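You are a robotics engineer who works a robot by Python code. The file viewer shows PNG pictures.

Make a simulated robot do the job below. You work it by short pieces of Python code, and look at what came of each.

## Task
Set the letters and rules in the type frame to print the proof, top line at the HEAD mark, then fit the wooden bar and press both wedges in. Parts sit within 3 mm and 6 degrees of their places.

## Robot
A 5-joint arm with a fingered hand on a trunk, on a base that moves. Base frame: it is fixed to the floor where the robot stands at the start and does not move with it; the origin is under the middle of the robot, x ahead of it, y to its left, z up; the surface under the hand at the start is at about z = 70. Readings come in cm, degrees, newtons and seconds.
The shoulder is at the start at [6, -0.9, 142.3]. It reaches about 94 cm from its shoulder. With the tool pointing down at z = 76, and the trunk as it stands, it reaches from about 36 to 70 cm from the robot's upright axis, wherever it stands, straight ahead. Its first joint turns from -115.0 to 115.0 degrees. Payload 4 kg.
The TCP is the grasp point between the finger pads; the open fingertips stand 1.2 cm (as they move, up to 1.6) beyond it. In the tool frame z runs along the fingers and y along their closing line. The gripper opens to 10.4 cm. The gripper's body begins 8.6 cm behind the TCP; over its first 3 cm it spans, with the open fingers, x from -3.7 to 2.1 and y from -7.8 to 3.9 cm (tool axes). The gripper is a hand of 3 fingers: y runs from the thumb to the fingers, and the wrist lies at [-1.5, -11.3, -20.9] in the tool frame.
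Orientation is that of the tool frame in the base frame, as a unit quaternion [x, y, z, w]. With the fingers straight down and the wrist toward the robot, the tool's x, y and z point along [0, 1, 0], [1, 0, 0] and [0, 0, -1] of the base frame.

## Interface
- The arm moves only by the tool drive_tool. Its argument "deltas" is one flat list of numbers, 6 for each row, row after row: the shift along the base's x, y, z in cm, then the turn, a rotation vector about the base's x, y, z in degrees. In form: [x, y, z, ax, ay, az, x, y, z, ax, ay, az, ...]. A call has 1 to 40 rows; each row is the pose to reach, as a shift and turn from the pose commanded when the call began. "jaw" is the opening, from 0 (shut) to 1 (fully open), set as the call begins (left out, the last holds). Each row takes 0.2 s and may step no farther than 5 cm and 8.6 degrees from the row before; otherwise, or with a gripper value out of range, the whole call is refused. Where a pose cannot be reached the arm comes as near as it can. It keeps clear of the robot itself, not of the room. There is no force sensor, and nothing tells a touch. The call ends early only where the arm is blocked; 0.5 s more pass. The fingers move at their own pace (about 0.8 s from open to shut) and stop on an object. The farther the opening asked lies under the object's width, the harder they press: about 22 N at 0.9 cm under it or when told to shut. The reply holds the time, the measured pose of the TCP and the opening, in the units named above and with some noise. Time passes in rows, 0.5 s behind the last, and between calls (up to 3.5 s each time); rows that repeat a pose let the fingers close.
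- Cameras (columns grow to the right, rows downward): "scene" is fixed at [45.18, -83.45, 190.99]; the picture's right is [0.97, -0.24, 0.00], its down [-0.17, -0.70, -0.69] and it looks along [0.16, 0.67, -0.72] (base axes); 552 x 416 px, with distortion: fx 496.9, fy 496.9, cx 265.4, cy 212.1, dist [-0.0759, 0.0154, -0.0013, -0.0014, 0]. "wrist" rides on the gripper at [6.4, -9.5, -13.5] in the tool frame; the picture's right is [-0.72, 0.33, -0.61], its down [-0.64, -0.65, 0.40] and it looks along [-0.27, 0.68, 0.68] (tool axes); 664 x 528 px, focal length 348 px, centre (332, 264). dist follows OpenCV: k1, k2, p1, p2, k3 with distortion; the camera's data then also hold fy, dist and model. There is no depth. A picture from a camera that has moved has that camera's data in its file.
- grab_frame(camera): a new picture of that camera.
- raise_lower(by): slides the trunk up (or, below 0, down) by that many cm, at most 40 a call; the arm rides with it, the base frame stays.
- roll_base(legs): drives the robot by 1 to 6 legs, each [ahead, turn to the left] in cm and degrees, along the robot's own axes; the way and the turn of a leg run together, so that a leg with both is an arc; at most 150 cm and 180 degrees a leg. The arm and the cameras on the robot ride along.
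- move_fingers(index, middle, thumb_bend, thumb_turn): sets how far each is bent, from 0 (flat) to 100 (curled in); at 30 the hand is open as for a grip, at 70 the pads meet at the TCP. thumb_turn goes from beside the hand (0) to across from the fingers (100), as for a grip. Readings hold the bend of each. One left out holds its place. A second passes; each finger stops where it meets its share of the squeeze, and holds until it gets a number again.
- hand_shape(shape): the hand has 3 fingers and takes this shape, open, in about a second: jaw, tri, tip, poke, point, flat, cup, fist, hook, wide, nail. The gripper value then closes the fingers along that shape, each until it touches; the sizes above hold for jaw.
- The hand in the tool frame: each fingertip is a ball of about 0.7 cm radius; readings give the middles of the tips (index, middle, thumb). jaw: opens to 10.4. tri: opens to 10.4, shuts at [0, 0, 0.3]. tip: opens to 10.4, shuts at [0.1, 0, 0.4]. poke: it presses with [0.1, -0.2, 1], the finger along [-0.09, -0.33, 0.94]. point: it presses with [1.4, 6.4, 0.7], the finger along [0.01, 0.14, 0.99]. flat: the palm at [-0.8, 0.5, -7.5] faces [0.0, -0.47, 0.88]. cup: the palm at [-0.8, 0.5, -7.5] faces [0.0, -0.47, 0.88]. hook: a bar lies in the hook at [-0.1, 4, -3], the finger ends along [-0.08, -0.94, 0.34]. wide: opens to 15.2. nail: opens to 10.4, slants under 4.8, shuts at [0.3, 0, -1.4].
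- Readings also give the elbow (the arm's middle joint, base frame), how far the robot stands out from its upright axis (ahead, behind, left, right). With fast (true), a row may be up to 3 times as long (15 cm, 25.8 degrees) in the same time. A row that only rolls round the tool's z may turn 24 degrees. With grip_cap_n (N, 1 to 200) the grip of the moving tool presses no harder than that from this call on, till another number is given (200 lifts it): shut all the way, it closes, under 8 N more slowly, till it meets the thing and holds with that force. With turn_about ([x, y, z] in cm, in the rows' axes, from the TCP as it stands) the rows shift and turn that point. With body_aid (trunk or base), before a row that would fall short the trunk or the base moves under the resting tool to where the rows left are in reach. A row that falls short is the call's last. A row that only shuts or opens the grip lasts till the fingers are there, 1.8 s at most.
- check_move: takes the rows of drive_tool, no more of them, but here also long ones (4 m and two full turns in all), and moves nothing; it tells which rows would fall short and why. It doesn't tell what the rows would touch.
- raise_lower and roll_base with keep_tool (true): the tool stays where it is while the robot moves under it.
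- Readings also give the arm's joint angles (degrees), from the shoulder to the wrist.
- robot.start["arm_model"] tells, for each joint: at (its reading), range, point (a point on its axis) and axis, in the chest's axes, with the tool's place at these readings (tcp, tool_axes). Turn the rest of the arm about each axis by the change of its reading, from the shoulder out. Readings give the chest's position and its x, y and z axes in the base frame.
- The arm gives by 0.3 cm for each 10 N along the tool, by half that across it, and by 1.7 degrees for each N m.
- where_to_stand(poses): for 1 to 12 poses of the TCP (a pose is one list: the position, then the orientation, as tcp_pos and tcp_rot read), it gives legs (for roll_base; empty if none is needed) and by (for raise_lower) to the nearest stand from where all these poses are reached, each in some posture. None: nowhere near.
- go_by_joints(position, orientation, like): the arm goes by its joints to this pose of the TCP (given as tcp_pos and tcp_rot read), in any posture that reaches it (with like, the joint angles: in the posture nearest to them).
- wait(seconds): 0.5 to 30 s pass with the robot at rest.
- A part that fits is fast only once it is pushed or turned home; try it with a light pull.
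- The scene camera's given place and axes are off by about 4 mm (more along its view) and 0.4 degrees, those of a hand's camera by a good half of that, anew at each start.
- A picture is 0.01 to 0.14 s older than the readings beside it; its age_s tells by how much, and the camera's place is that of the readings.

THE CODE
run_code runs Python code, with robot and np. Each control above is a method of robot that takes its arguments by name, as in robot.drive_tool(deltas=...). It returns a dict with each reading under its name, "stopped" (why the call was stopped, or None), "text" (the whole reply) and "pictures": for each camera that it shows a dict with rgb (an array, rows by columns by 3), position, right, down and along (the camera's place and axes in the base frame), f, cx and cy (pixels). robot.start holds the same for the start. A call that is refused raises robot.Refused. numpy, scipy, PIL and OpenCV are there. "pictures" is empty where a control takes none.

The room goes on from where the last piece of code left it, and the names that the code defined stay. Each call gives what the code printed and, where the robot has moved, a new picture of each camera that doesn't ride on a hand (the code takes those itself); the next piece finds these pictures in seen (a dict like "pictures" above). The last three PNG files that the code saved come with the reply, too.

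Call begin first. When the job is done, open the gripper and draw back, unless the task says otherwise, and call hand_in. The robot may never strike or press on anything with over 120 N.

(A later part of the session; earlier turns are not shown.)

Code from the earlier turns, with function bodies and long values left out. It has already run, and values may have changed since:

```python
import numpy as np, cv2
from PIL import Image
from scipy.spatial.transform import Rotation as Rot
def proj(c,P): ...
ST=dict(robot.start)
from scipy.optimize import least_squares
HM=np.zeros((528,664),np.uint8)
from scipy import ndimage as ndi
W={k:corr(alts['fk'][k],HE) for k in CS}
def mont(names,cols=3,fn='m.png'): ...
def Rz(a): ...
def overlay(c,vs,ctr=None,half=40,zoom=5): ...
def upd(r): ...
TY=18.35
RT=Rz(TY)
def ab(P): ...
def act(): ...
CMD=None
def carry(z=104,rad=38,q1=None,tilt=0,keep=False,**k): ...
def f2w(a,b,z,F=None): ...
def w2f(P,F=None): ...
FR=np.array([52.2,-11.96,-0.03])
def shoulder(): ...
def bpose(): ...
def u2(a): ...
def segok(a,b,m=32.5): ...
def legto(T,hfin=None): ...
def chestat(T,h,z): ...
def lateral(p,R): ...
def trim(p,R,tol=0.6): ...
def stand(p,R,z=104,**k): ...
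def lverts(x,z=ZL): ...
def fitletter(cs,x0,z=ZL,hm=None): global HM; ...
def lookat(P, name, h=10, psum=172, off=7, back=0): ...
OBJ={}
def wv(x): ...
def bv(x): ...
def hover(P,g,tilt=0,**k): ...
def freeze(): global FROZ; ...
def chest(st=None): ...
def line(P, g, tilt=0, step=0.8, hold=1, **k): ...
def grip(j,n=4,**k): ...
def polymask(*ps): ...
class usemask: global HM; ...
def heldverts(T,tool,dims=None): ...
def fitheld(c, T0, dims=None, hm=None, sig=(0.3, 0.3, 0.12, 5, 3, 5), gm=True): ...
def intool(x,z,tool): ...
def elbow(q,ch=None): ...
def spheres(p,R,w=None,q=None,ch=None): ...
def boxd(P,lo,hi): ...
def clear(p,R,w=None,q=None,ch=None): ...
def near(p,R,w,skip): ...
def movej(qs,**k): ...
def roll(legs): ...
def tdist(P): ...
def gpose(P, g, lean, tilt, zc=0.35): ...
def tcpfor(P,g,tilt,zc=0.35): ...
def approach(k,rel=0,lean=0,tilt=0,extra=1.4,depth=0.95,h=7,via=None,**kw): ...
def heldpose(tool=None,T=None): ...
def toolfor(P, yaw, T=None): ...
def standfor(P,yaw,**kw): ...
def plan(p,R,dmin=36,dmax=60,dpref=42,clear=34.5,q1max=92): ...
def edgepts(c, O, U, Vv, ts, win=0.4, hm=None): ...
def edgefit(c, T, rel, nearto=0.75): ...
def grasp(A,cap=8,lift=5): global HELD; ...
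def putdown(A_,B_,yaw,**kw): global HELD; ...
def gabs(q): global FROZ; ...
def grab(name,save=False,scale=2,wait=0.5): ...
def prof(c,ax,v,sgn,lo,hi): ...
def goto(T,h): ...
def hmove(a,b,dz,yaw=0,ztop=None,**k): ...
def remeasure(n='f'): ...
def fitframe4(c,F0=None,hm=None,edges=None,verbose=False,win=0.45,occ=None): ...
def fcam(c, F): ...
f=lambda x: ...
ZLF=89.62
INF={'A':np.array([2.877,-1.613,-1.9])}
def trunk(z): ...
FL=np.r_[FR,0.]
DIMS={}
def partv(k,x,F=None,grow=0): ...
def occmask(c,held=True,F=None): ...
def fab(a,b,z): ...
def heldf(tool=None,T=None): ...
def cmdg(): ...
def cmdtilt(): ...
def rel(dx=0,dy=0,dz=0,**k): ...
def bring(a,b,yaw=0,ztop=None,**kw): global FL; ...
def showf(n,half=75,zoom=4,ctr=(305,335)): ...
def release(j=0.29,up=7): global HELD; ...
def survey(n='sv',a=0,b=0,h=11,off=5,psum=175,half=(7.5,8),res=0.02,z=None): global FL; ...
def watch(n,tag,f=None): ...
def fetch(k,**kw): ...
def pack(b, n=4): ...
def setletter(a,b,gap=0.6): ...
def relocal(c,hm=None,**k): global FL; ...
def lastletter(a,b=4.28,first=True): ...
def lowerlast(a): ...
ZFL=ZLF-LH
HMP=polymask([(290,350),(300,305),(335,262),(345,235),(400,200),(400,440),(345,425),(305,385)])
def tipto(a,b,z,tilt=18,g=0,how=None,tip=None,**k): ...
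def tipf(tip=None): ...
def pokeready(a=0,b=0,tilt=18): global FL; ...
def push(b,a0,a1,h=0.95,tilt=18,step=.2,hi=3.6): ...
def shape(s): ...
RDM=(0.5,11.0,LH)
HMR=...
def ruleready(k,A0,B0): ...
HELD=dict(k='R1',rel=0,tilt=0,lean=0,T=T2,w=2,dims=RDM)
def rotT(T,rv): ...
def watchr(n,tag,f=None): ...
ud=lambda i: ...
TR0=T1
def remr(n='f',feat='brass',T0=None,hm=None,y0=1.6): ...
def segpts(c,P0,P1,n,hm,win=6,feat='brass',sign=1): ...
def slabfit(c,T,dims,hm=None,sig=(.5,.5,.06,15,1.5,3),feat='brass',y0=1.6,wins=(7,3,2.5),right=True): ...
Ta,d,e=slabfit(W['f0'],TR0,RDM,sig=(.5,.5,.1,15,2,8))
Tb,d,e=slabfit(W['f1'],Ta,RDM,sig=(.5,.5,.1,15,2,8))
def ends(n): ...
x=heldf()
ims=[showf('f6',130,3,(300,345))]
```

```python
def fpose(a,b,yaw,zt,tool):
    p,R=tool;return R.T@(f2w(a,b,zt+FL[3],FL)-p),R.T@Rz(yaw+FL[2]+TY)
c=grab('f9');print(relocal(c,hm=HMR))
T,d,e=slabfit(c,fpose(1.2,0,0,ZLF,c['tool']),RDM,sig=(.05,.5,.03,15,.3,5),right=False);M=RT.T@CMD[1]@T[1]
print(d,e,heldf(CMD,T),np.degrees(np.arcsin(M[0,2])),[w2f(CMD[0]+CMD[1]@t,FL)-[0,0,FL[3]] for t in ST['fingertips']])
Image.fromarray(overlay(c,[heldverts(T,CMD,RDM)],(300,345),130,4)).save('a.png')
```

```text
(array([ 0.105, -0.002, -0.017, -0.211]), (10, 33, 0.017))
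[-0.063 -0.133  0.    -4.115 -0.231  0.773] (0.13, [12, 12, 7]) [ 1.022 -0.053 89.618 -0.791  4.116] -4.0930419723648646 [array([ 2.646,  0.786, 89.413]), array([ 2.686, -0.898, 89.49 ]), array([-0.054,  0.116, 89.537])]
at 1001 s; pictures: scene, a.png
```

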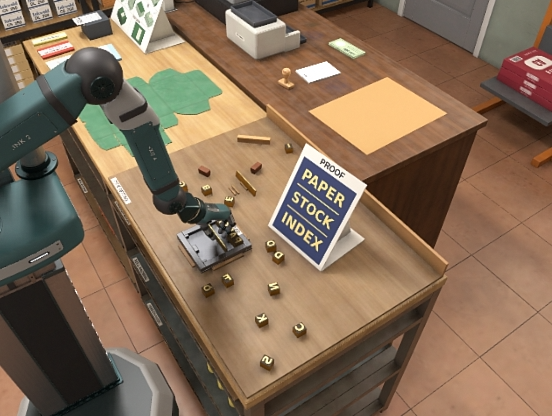

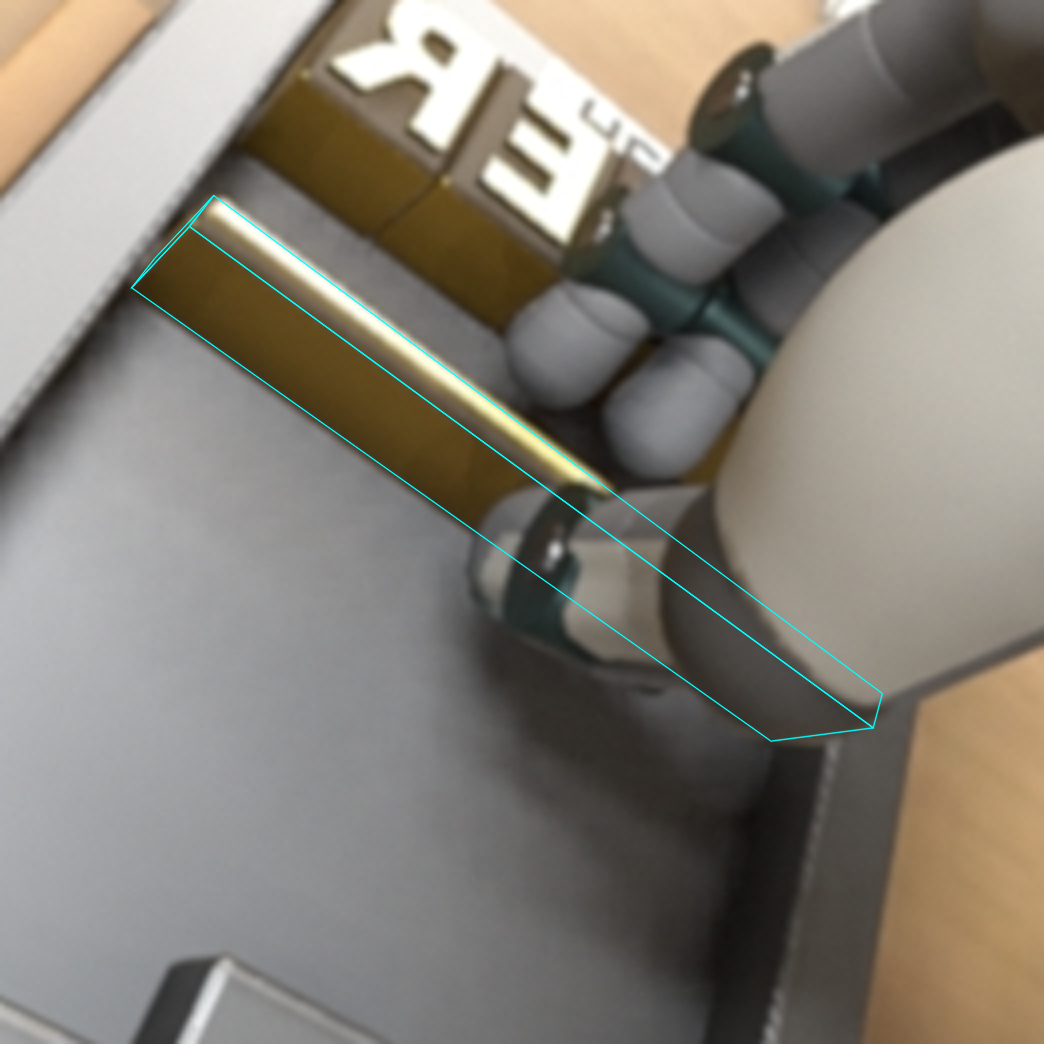

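```python
INF['R1']=np.array([1.08,0,-.8]);OBJ.pop('R1');HELD=None
rel(dx=-.22,dz=.1,step=.1);rel(dz=2.2,step=.3);rel(dz=4,step=1.2)
Image.fromarray(survey(b=0,a=1)).save('a.png')
```

```text
frame [ 0.03  -0.023 -0.23   0.081] (42, 45, 0.024)
at 1008 s; pictures: scene, a.png
```

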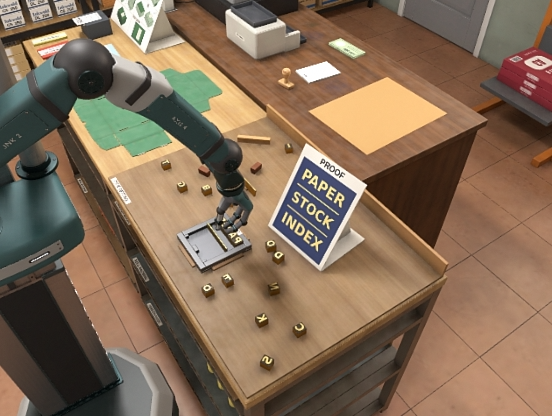

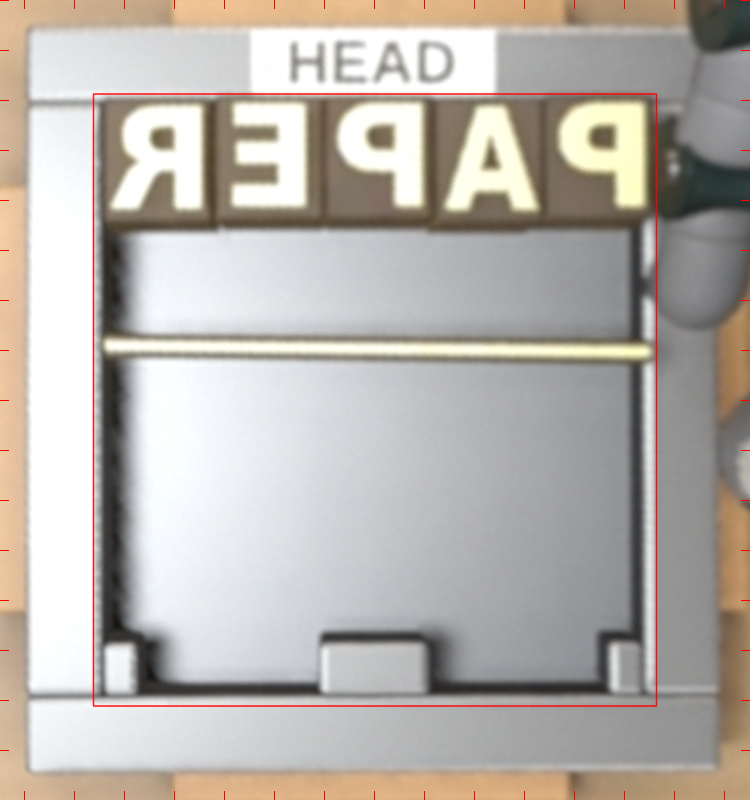

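```python
INF['R1']=np.array([1.03,0,-.8])
def pokeready(a=0,b=0,tilt=18):
    global FL
    FL=np.r_[FR,0];carry(104,47);shape('poke')
    stand(*gpose(fab(a,b,ZFL+1),0,0,tilt));tipto(a,b,100,tilt,how=hover);tipto(a,b,ZFL+4.5,tilt,how=hover);c=grab('pk');print(relocal(c,hm=HMP))
def sag():
    d=ab(act()[0]-CMD[0]);return d
def tipdown(a,b,h,tilt,hi=3.6):
    tipto(a,b,ZFL+hi,tilt,step=1.2);s0=sag()[2]
    for z in np.arange(hi-.7,h-.01,-.55).tolist()+[h]:
        tipto(a,b,ZFL+z,tilt,step=.3)
        if sag()[2]-s0>.38:
            print('touched on the way down at',z,sag());tipto(a,b,ZFL+hi,tilt);raise RuntimeError('touch')
def rulestate(k,n='rs'):
    c=grab(n);r=relocal(c,hm=HMP);x=INF[k]
    T,d,e=slabfit(c,fpose(x[0],0,x[2],ZLF,c['tool']),RDM,hm=HMP,sig=(.05,.5,.03,15,.3,5),right=False,y0=1.4);M=RT.T@CMD[1]@T[1];h=heldf(CMD,T);t=np.degrees(np.arcsin(M[0,2]))
    INF[k]=np.array([h[0],0,h[3]]);print('rule a %.2f yaw %.1f lean %.1f'%(h[0],h[3],t),e,'tip',tipf(np.array(ST['fingertips'][0])),r[0][[0,3]]);return t,overlay(c,[heldverts(T,CMD,RDM)],(290,335),110,3)
pokeready(-.8,0,24);tipdown(-.6,0,1.0,24);t0,im=rulestate('R1');ims=[im]
a=-0.1;h=1.0
for i in range(4):
    a+=.2;h=max(.82,h-.04);tipto(a,0,ZFL+h,24,step=.1);t,im=rulestate('R1')
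    if t-t0>7:tipto(a-.5,0,ZFL+h,24,step=.1);print('tipping');break
ims.append(im);mont(ims,2)
```

```text
poke [[0.26, 0.04, 0.3], [-0.87, -0.29, -4.73], [0.56, -0.41, -4.15]] [71.0, 93.0, 100.0, 100.0]
(array([ 0.069, -0.05 ,  0.012,  0.016]), (17, 30, 0.012))
rule a 0.91 yaw -1.3 lean -8.8 (0.19, [12, 12, 7]) tip [-0.389  0.125 88.644] [-0.008 -0.056]
rule a 0.86 yaw -1.3 lean -8.9 (0.18, [12, 12, 7]) tip [-0.016 -0.028 88.459] [0.139 0.027]
rule a 0.64 yaw -0.6 lean -22.9 (0.16, [10, 12, 7]) tip [ 0.292 -0.015 88.544] [ 0.178 -0.016]
rule a 0.65 yaw 3.7 lean -8.5 (0.25, [8, 0, 7]) tip [ 0.444  0.071 88.432] [0.266 0.014]
rule a 0.60 yaw 2.8 lean -1.3 (0.46, [11, 0, 7]) tip [ 0.69   0.053 88.414] [ 0.244 -0.008]
tipping
at 1049 s; pictures: scene, m.png
```

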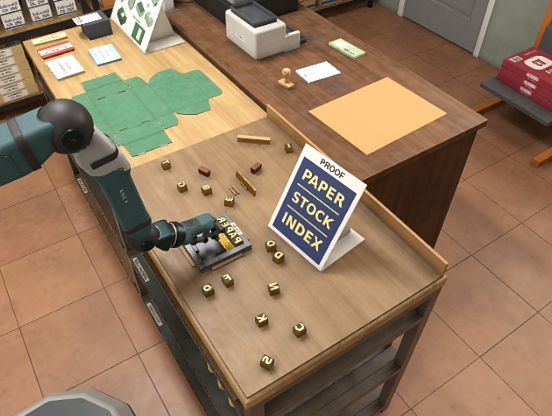

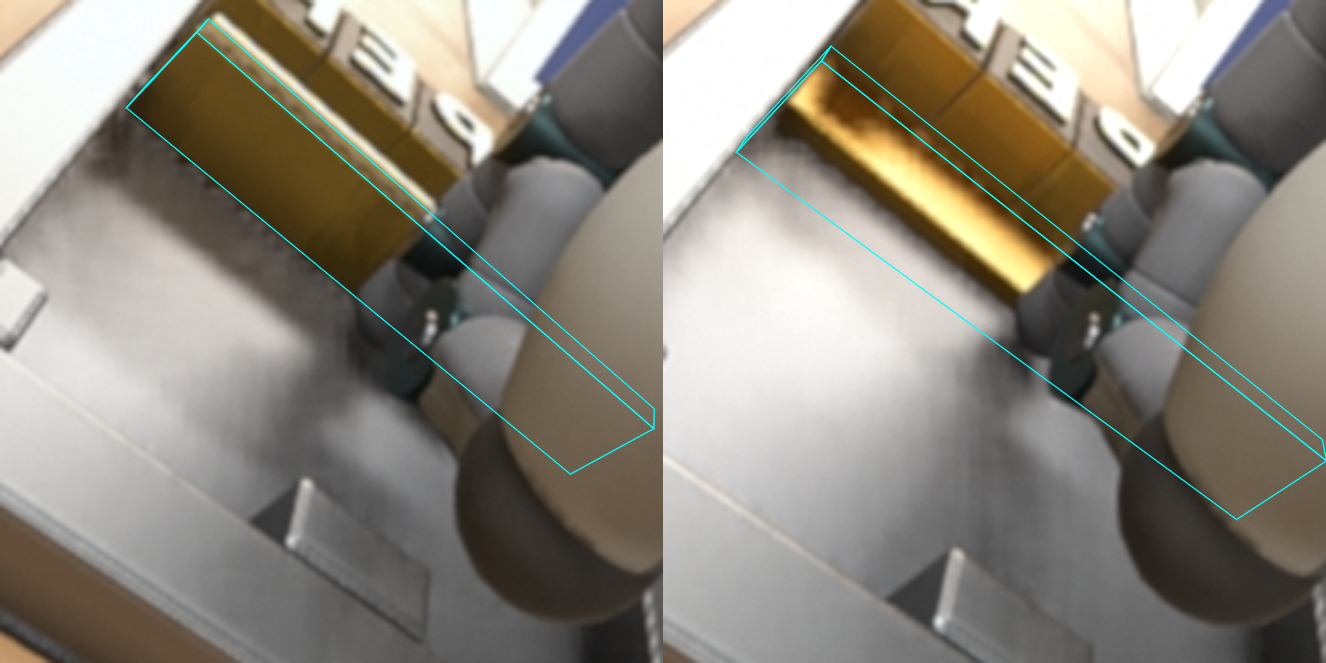

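```python
tipto(0.0,0,ZFL+1.2,24,step=.3);tipto(0.0,0,ZFL+6,24,step=.8)
INF['R1']=np.array([2.2,0,0.])
im=survey(b=0,a=1,z=ZFL+.5);c=W['sv']
hover(fab(1.5,-1,ZFL+7),0);c2=grab('o1');print(relocal(c2,hm=HMP))
Image.fromarray(im).save('a.png');Image.fromarray(overlay(c2,[],(250,370),130,4)).save('b.png')
```

```text
frame [ 0.068 -0.019 -0.375  0.08 ] (41, 47, 0.025)
(array([-0.01 , -0.094, -0.439,  0.162]), (23, 27, 0.009))
at 1058 s; pictures: scene, a.png, b.png
```

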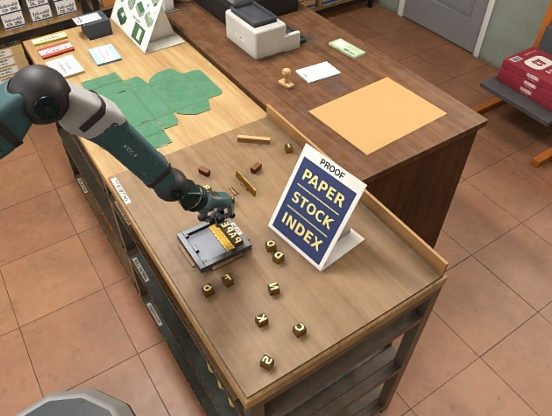

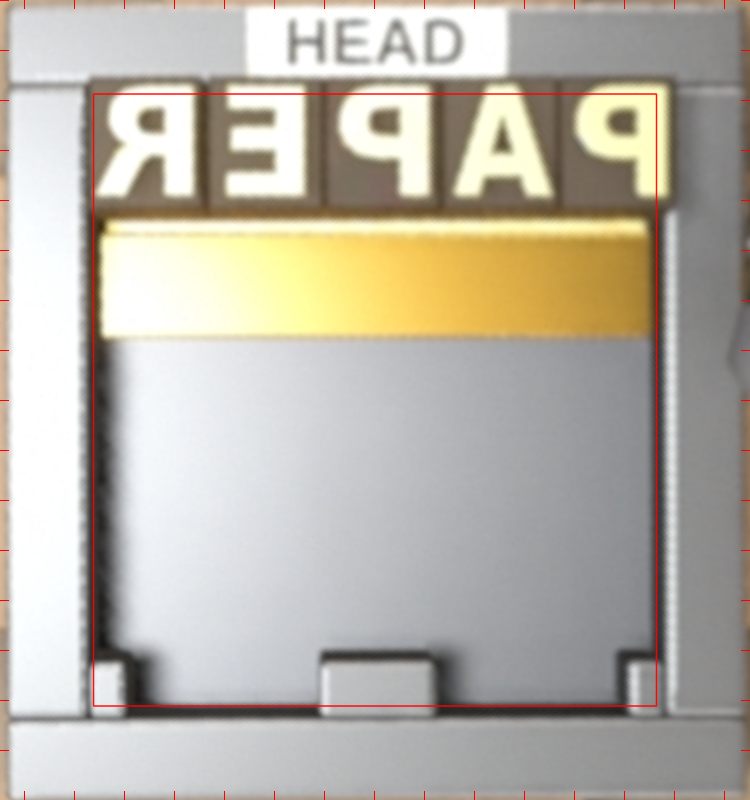

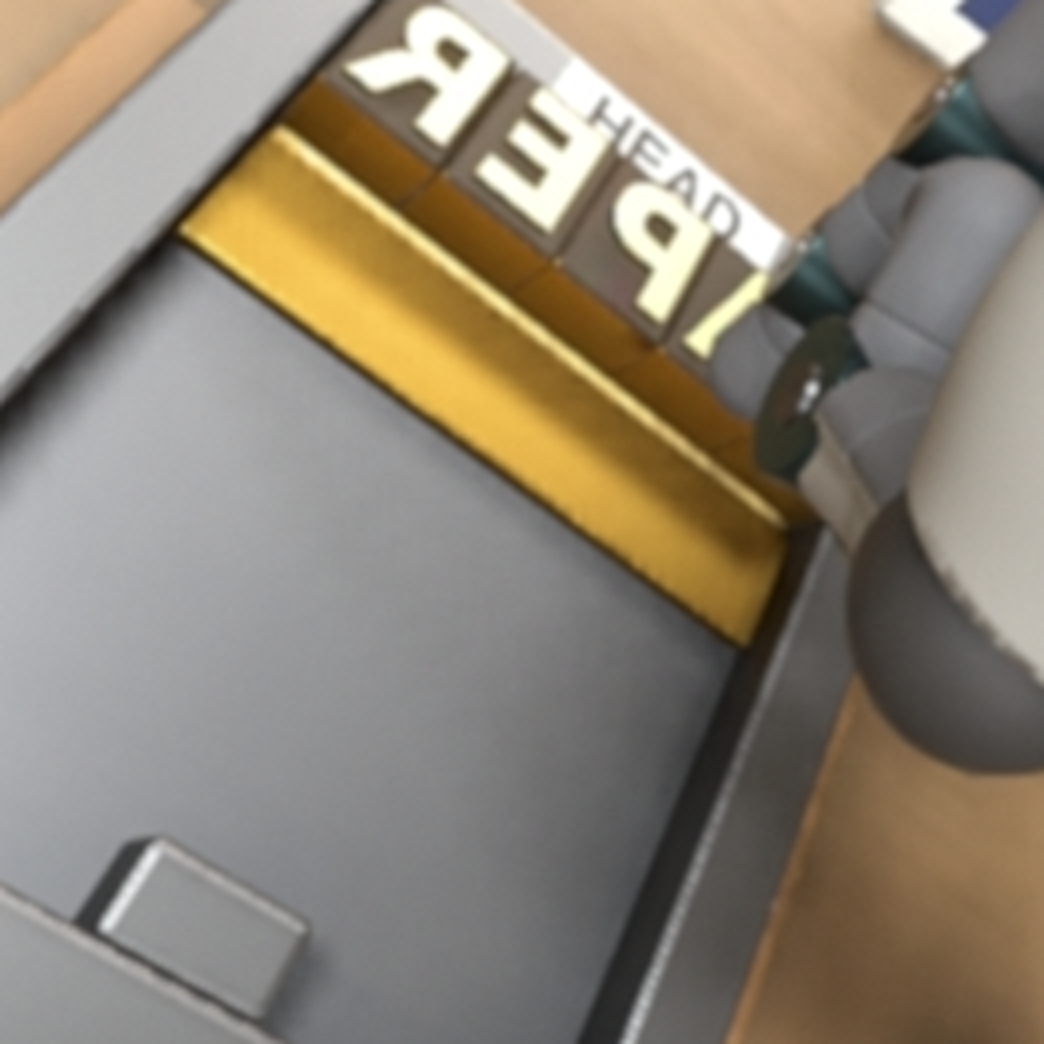

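```python
DIMS['R1']=(2.4,11.0,0.5,ZFL+.5);INF['R1']=np.array([2.43,0,0.])
carry(104,47);shape('tip')
def setright(a):
    bring(a,-4.0);remeasure('f0');hmove(a,-4.0,2.6);remeasure('f1')
    hmove(a,-4.0,0.2,step=.35);remeasure('f3');x=heldf();assert abs(x[0]-a)<.35 and abs(x[1]+4)<.35
    hmove(a,-4.4,0.12,step=.15);remeasure('f4');pack(-4.5);remeasure('f5');im=showf('f5');return [im,release()]
ims=fetch('S');ims=setright(-1.85);mont(ims,2)
```

```text
tip [[0.03, 5.75, 0.19], [-0.87, -0.29, -4.73], [0.04, -5.89, 0.22]] [31.0, 93.0, 30.0, 97.0]
clear {'card': 27.38, 'lip': 42.2} {}
seen S [ 45.036 -49.784 119.205] moved [-0.098  0.01   0.848] fit 8.8
lean -0.5 width 2.05 2.03 open [ 0.067  0.047 -0.568] shut [-0.234 -0.016  0.147] lifted [0.024 0.004 0.366] fits [0.01  0.009 0.011]
full grip [0.095 0.051 4.069] 1.81
stand [-0.01 42.07]
lean -0.4 picked with -0.5
f0 in hand [ 0.106  0.108 -1.887] 0.005 frame [-0.017 -0.085 -0.157  0.158] (23, 23, 0.012) -> part [-1.717 -3.811 93.462 -1.7    0.056]
f1 in hand [ 0.009  0.04  -1.291] 0.004 frame [-0.056 -0.047  0.127  0.214] (20, 23, 0.011) -> part [-1.821 -3.99  92.163 -1.574  1.241]
f3 in hand [-0.01  -0.004 -0.692] 0.016 frame [ 0.013 -0.028  0.036  0.068] (19, 23, 0.018) -> part [-1.923 -4.026 89.966 -0.601  2.358]
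f4 in hand [0.002 0.001 0.221] 0.018 frame [-0.067 -0.15  -0.303  0.215] (18, 22, 0.01) -> part [-1.743 -4.287 89.593  0.56   3.059]
fp in hand [ 0.004 -0.005 -0.008] 0.018 frame [-0.018 -0.167 -0.245  0.235] (18, 22, 0.009) -> part [-1.792 -4.373 89.573  0.494  3.134]
fp in hand [ 0.02  -0.023  0.042] 0.012 frame [-0.056 -0.199 -0.204  0.187] (18, 22, 0.009) -> part [-1.737 -4.461 89.622  0.495  3.209]
fp in hand [ 0.027 -0.011  0.698] 0.015 frame [-0.045 -0.257 -0.406  0.089] (19, 22, 0.012) -> part [-1.705 -4.518 89.72   1.393  3.284]
fp in hand [ 0.013  0.031 -0.073] 0.011 frame [-0.024 -0.31  -0.37   0.08 ] (19, 22, 0.013) -> part [-1.716 -4.534 89.727  1.284  3.359]
f5 in hand [ 0.001 -0.02  -0.017] 0.012 frame [-0.011 -0.252 -0.383  0.074] (19, 22, 0.012) -> part [-1.727 -4.533 89.734  1.28   3.299]
at 1158 s; pictures: scene, m.png
```

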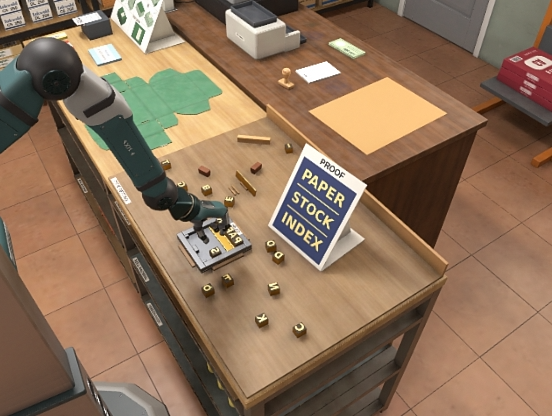

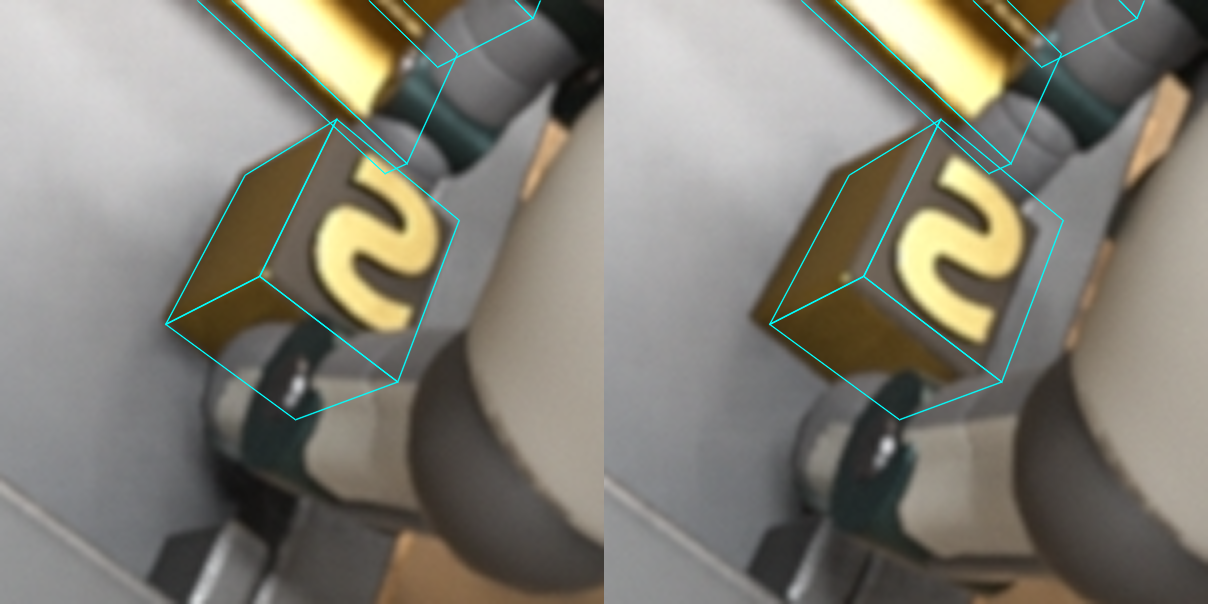

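```python
VERB=False
def remeasure(n='f'):
    c=grab(n);T1,d,e=edgefit(c,HELD['T'],HELD['rel']);r=relocal(c)
    if np.abs(d[:2]).max()<.3 and abs(d[2])<7 and e<.04:HELD['T']=T1
    else:print('in-hand reading rejected',d,e)
    if VERB or n in('f3','f5','f6'):print(n,'in hand',d,'frame',*r,'-> part',heldf())
    return c
def fetch(k,cap=9,**kw):
    A=approach(k,**kw);return grasp(A,cap=cap)
def setletter(a,b,gap=0.6):
    bring(a,b+gap);remeasure('f0');hmove(a,b+gap,2.6);remeasure('f1')
    hmove(a,b+gap,0.2,step=.35);remeasure('f3');x=heldf();assert abs(x[0]-a)<.35 and abs(x[1]-b-gap)<.35
    hmove(a,b+0.05,0.03,step=.15);remeasure('f4');pack(b);c=remeasure('f5');im=showf('f5',60,3);release();return [im,showf('rel',60,3)]
fetch('T');ims=setletter(-1.85,-2.31)
A=approach('O');print(clear(*CMD));grasp(A,cap=9);ims+=setletter(-1.85,-0.12)
mont(ims,4);Image.fromarray(survey(b=0,a=-1,res=.03)).save('a.png')
```

```text
clear {'card': 37.88, 'lip': 36.53} {}
seen T [54.649 24.018 -1.686] moved [-0.037 -0.004 -0.182] fit 5.6
lean 0.4 width 1.93 1.93 open [-0.008  0.053  0.374] shut [-0.078  0.038  0.309] lifted [-0.002  0.002 -0.002] fits [0.005 0.004 0.004]
stand [ 0.3  41.79]
lean 0.2 picked with 0.4
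f3 in hand [-0.01  -0.004 -0.697] frame [ 0.065 -0.015 -0.186  0.114] (18, 28, 0.013) -> part [-1.992 -1.698 89.809 -0.894  0.61 ]
f5 in hand [-0.002  0.021 -0.333] frame [ 0.059 -0.051 -0.013  0.182] (18, 28, 0.012) -> part [-1.841 -2.246 89.582 -0.052  0.455]
clear {'card': 1.91, 'lip': 26.97} {}
seen O [ 64.205 -21.924 -15.408] moved [-0.114  0.025 -0.358] fit 4.6
{'card': 5.68, 'lip': 28.03}
lean 0.3 width 1.96 1.96 open [-0.112  0.021 -0.091] shut [-0.023 -0.006  0.622] lifted [-0.038 -0.002 -0.44 ] fits [0.005 0.005 0.007]
stand [-0.16 38.  ]
lean 0.4 picked with 0.3
f3 in hand [-0.014 -0.019 -0.087] frame [ 0.07  -0.179  0.262 -0.038] (17, 31, 0.013) -> part [-1.775  0.542 89.9   -0.412  0.41 ]
f5 in hand [ 0.008 -0.012 -0.22 ] frame [-0.021 -0.159 -0.079  0.011] (17, 29, 0.011) -> part [-1.786 -0.129 89.601  1.129  1.211]
frame [ 0.083  0.005 -0.253  0.052] (41, 39, 0.023)
at 1249 s; pictures: scene, m.png, a.png
```

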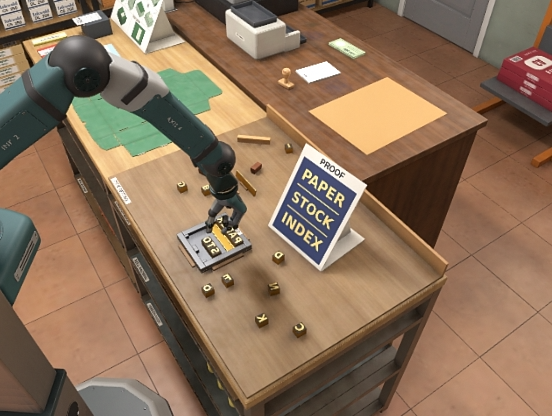

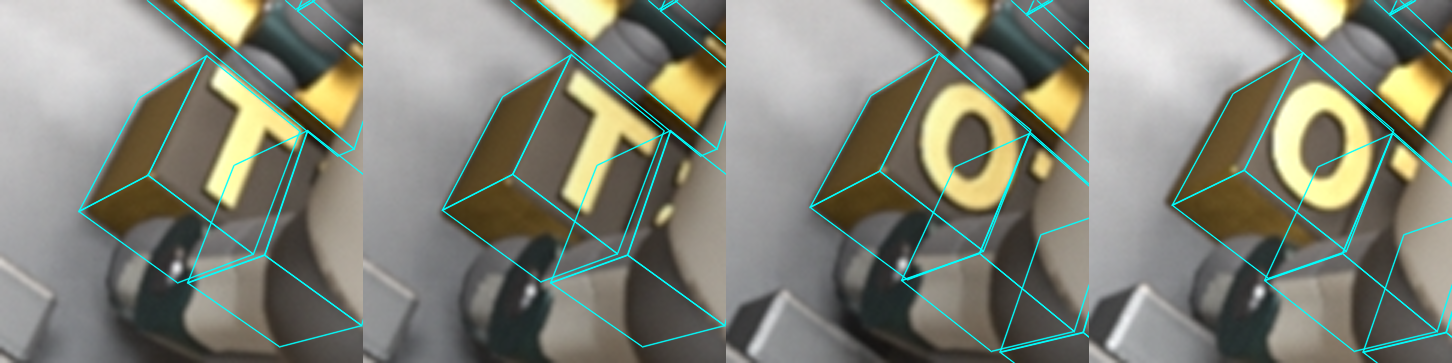

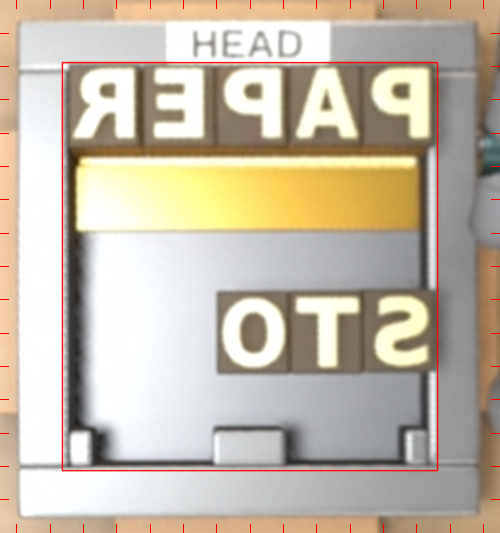

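```python
fetch('C');ims=setletter(-1.9,2.07)
fetch('K');lastletter(-1.9);print(heldf());ims.append(showf('f4',60,3,(295,335)));mont(ims)
```

```text
clear {'card': 15.15, 'lip': 35.14} {}
seen C [ 55.93  -47.104  -0.8  ] moved [-0.148 -0.199 -0.542] fit 6.2
lean 0.1 width 2.26 2.25 open [ 0.031  0.035 -0.258] shut [-0.061  0.012  1.45 ] lifted [ 0.012  0.043 -1.33 ] fits [0.006 0.005 0.005]
stand [-0.2  41.58]
lean 0.3 picked with 0.1
f3 in hand [ 0.005  0.031 -2.476] frame [ 0.041 -0.091  0.074  0.044] (15, 30, 0.013) -> part [-1.824  2.624 89.823 -2.584  1.377]
f5 in hand [-0.007 -0.022 -0.026] frame [ 0.077 -0.103  0.102  0.014] (16, 30, 0.015) -> part [-1.926  2.081 89.681  0.527  0.833]
clear {'card': 17.53, 'lip': 41.2} {}
seen K [ 49.9   -39.977  -2.439] moved [-0.109 -0.052  0.916] fit 5.9
lean -0.4 width 2.13 2.13 open [ 0.024  0.058 -0.272] shut [-0.047 -0.002  0.643] lifted [-0.004  0.029 -0.21 ] fits [0.006 0.006 0.005]
stand [ 0.01 41.93]
lean -0.4 picked with -0.4
f3 in hand [0.002 0.005 0.249] frame [ 0.02  -0.146  0.545 -0.017] (11, 26, 0.005) -> part [-1.893  4.446 91.067 -0.029  0.149]
[-1.829  4.147 91.078  0.958  0.313]
at 1336 s; pictures: scene, m.png
```

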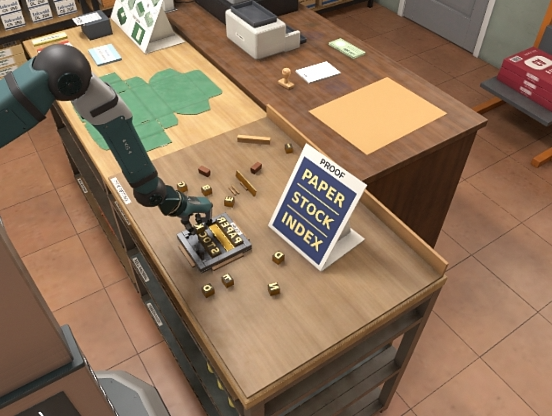

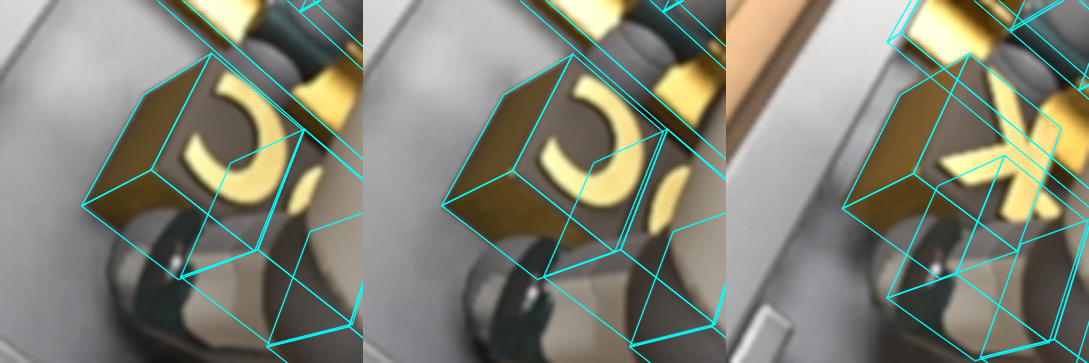

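```python
im=lowerlast(-1.9)
Image.fromarray(survey(b=0,a=0)).save('a.png')
```

```text
f5 in hand [-0.026  0.039 -0.104] frame [ 0.048 -0.146  0.302 -0.049] (12, 25, 0.007) -> part [-1.894  4.243 90.599  0.867  0.253]
f6 in hand [ 0.017  0.078 -0.226] frame [ 0.083 -0.17   0.317  0.06 ] (12, 24, 0.005) -> part [-1.919  4.347 89.571  0.627  0.253]
frame [ 0.033 -0.033 -0.106  0.033] (43, 33, 0.024)
at 1347 s; pictures: scene, a.png
```

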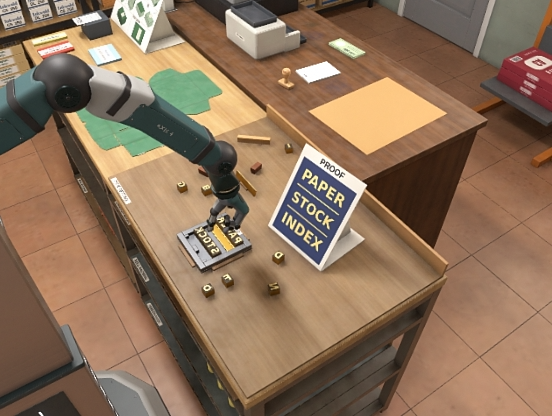

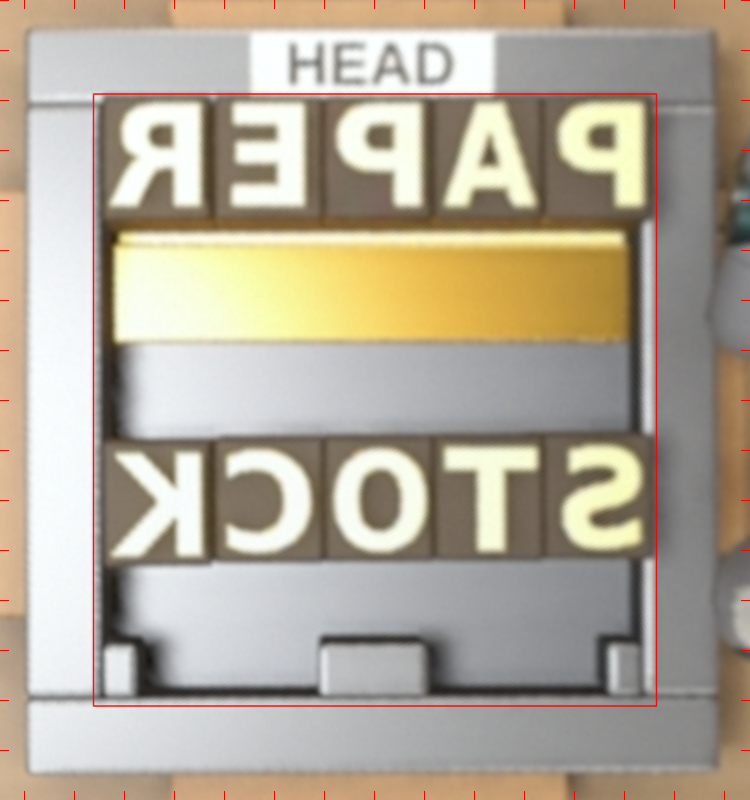

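```python
for k,b in dict(K=4.3,C=2.1,O=-.1,T=-2.3,S=-4.5).items():INF[k]=np.array([-1.96,b,0.])
pokeready(2,0,12)
tipto(2,0,ZFL+9,12)
r=upd(robot.move_fingers(thumb_bend=30));r=upd(robot.move_fingers(thumb_bend=30,thumb_turn=55));r=upd(robot.wait(seconds=1.5));print(r['fingertips'],r['bend'])
tipto(2.2,0,ZFL+4,12);c=grab('pk');mont(['pk'],1)
```

```text
poke [[0.15, -0.05, 0.31], [-0.88, -0.43, -4.72], [0.57, -0.34, -4.16]] [71.0, 93.0, 100.0, 100.0]
(array([-0.032, -0.114, -0.025,  0.032]), (4, 22, 0.013))
[[0.22, -0.06, 0.33], [-0.88, -0.43, -4.72], [2.48, -2.1, -0.3]] [71.0, 93.0, 53.0, 85.0]
at 1376 s; pictures: scene, m.png
```

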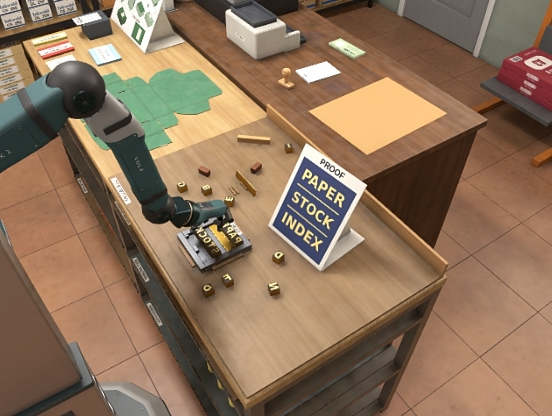

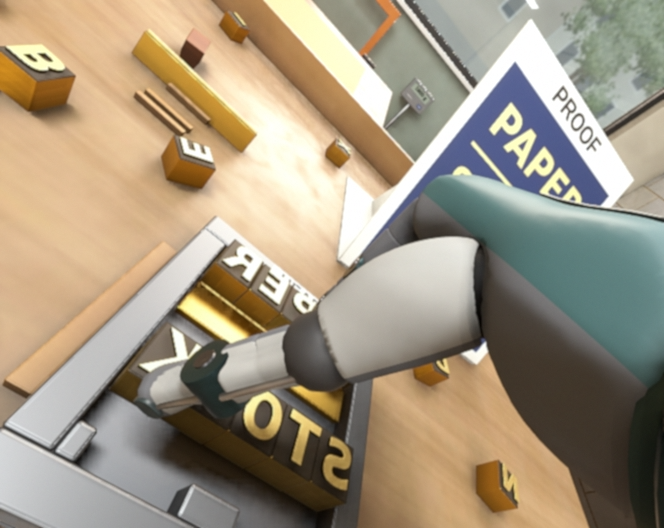

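```python
print(ST['fingertips'],ST['bend'])
tipto(2,0,ZFL+10,12)
ims=[]
for b,t in((10,25),(0,12),(40,0),(0,0)):
    for i in range(3):r=upd(robot.move_fingers(thumb_bend=b,thumb_turn=t))
    r=upd(robot.wait(seconds=1));print(b,t,r['fingertips'],r['bend']);ims.append(cv2.resize(grab('q')['rgb'],(443,352)))
mont(ims,4)
```

```text
[[0.22, -0.06, 0.33], [-0.88, -0.43, -4.72], [4.46, -6.02, -0.61]] [71.0, 93.0, 34.0, 70.0]
10 25 [[0.22, -0.06, 0.33], [-0.88, -0.43, -4.72], [9.58, -5.86, -5.44]] [71.0, 93.0, 1.0, 26.0]
0 12 [[0.22, -0.06, 0.33], [-0.88, -0.43, -4.72], [10.29, -5.32, -7.35]] [71.0, 93.0, 0.0, 12.0]
40 0 [[0.22, -0.06, 0.33], [-0.88, -0.43, -4.72], [10.51, -1.45, -8.43]] [71.0, 93.0, 36.0, 7.0]
0 0 [[0.22, -0.06, 0.33], [-0.88, -0.43, -4.72], [10.62, -4.54, -8.99]] [71.0, 93.0, 3.0, 0.0]
at 1398 s; pictures: scene, m.png
```

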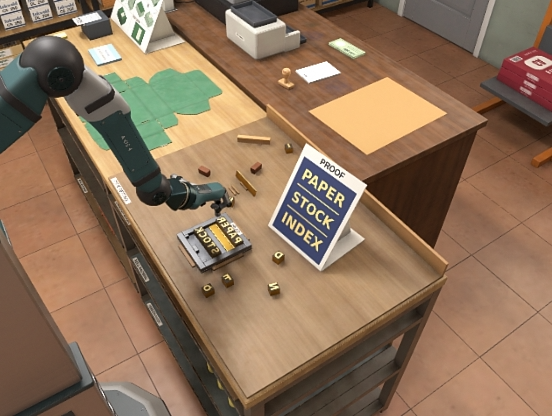

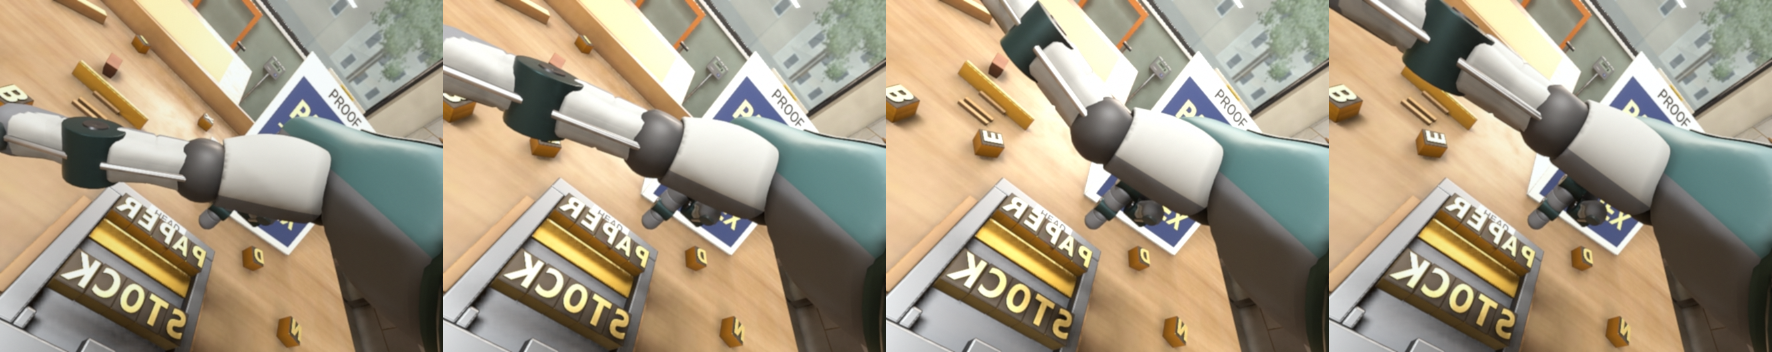

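```python
HMT=np.zeros_like(HM);cv2.fillPoly(HMT,[np.array([(0,0),(160,0),(380,120),(520,165),(664,195),(664,528),(600,528),(485,375),(420,348),(335,352),(292,335),(328,270),(335,250),(0,85)],np.int32)],255)
HMP0=HMP;HMP=HMT;TIP=np.array([.2,-.03,.33])
def look(n='pk',upd_=True):
    global FL
    c=grab(n);F0=FL.copy();d,i=relocal(c,hm=HMT);print(n,'frame',d,i,'tip',tipf(np.array(ST['fingertips'][0]))-[0,0,ZFL],'tip in tool',ST['fingertips'][0])
    if not upd_:FL=F0
    return overlay(c,[],(300,340),120,3)
TL=15
tipto(2.5,0,ZFL+3.6,TL);ims=[look()];tipto(2.5,0,ZFL+2.2,TL,step=.4);look();tipto(2.45,0,ZFL+1.4,TL,step=.2);look()
tipto(2.45,0,ZFL+1.08,TL,step=.1);ims.append(look(upd_=False))
tipto(1.45,0,ZFL+1.08,TL,step=.12);ims.append(look(upd_=False));mont(ims)
```

```text
pk frame [ 0.04  -0.114 -0.065 -0.07 ] (3, 24, 0.009) tip [2.399 0.021 3.694] tip in tool [0.22, -0.06, 0.33]
pk frame [ 0.046 -0.081 -0.028 -0.099] (3, 21, 0.007) tip [ 2.465 -0.015  2.221] tip in tool [0.22, -0.06, 0.33]
pk frame [ 0.031 -0.068 -0.121 -0.066] (4, 23, 0.009) tip [2.437 0.011 1.359] tip in tool [0.22, -0.06, 0.33]
pk frame [ 0.031 -0.088 -0.169 -0.155] (4, 20, 0.005) tip [2.42  0.042 1.162] tip in tool [0.22, -0.06, 0.33]
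pk frame [-0.041 -0.071  0.044 -0.133] (8, 22, 0.017) tip [1.501 0.009 1.225] tip in tool [0.21, -0.03, 0.25]
at 1408 s; pictures: scene
```

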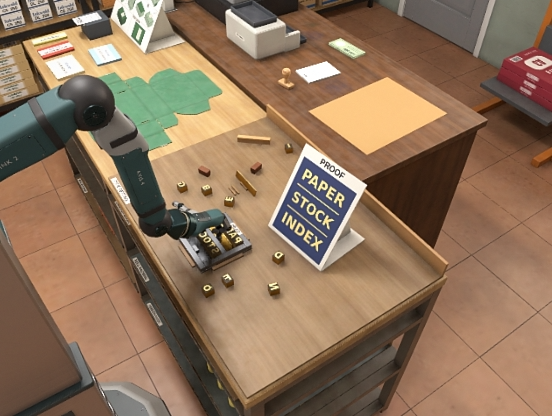

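View /workdir/runs/start0/m.png

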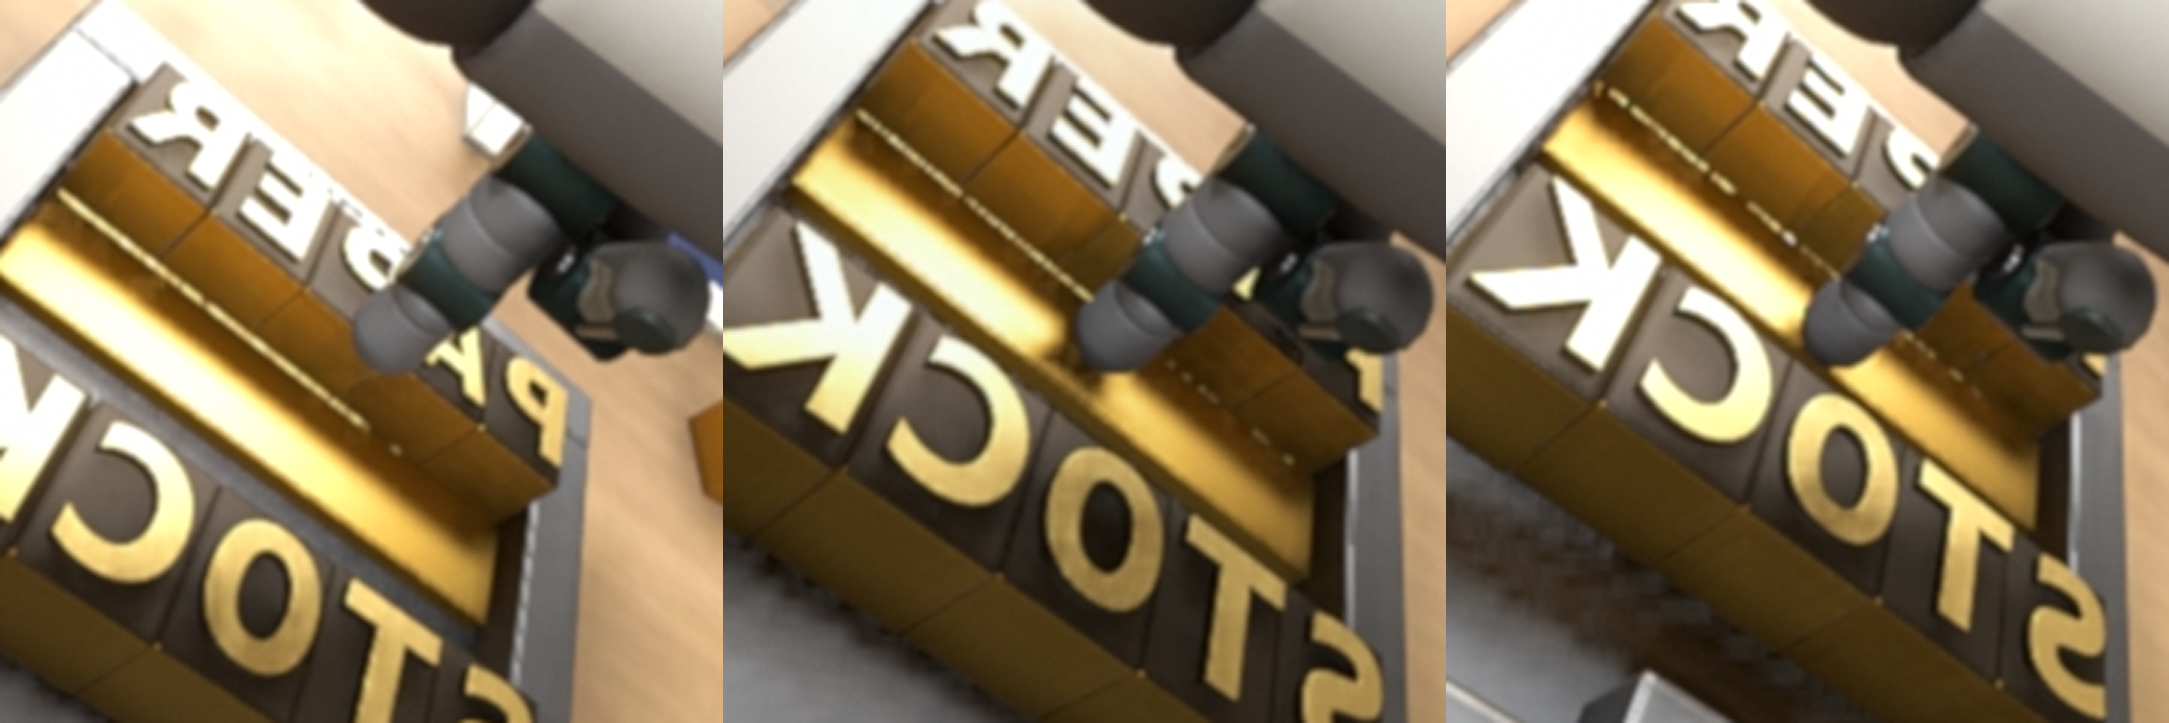

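```python
def look(n='pk',upd_=True,z=2.6):
    global FL
    c=grab(n);F0=FL.copy();d,i=relocal(c,hm=HMT);print(n,'frame',d,i,'tip',tipf(np.array(ST['fingertips'][0]))-[0,0,ZFL],'tip in tool',ST['fingertips'][0])
    if not upd_:FL=F0
    return cv2.resize(overlay(c,[],(300,340),120,3),(600,600))
tipto(1.5,0,ZFL+1.7,TL,step=.2);tipto(2.55,0,ZFL+1.7,TL,step=.3);look()
tipto(2.55,0,ZFL+0.88,TL,step=.1);ims=[look(upd_=False)]
tipto(2.0,0,ZFL+0.88,TL,step=.1);ims.append(look(upd_=False))
tipto(1.45,0,ZFL+0.88,TL,step=.1);ims.append(look(upd_=False));mont(ims)
```

```text
pk frame [ 0.129 -0.057  0.003  0.17 ] (4, 25, 0.008) tip [2.33  0.003 1.494] tip in tool [0.22, -0.14, 0.27]
pk frame [ 0.045 -0.079 -0.177 -0.121] (3, 22, 0.009) tip [2.513 0.05  1.2  ] tip in tool [0.22, -0.14, 0.27]
pk frame [-0.027 -0.073 -0.173 -0.131] (5, 21, 0.012) tip [ 2.043 -0.128  1.14 ] tip in tool [0.05, -0.15, 0.34]
pk frame [ 0.032 -0.123  0.032 -0.116] (8, 22, 0.016) tip [ 1.434 -0.085  1.126] tip in tool [0.05, -0.15, 0.34]
at 1417 s; pictures: scene, m.png
```

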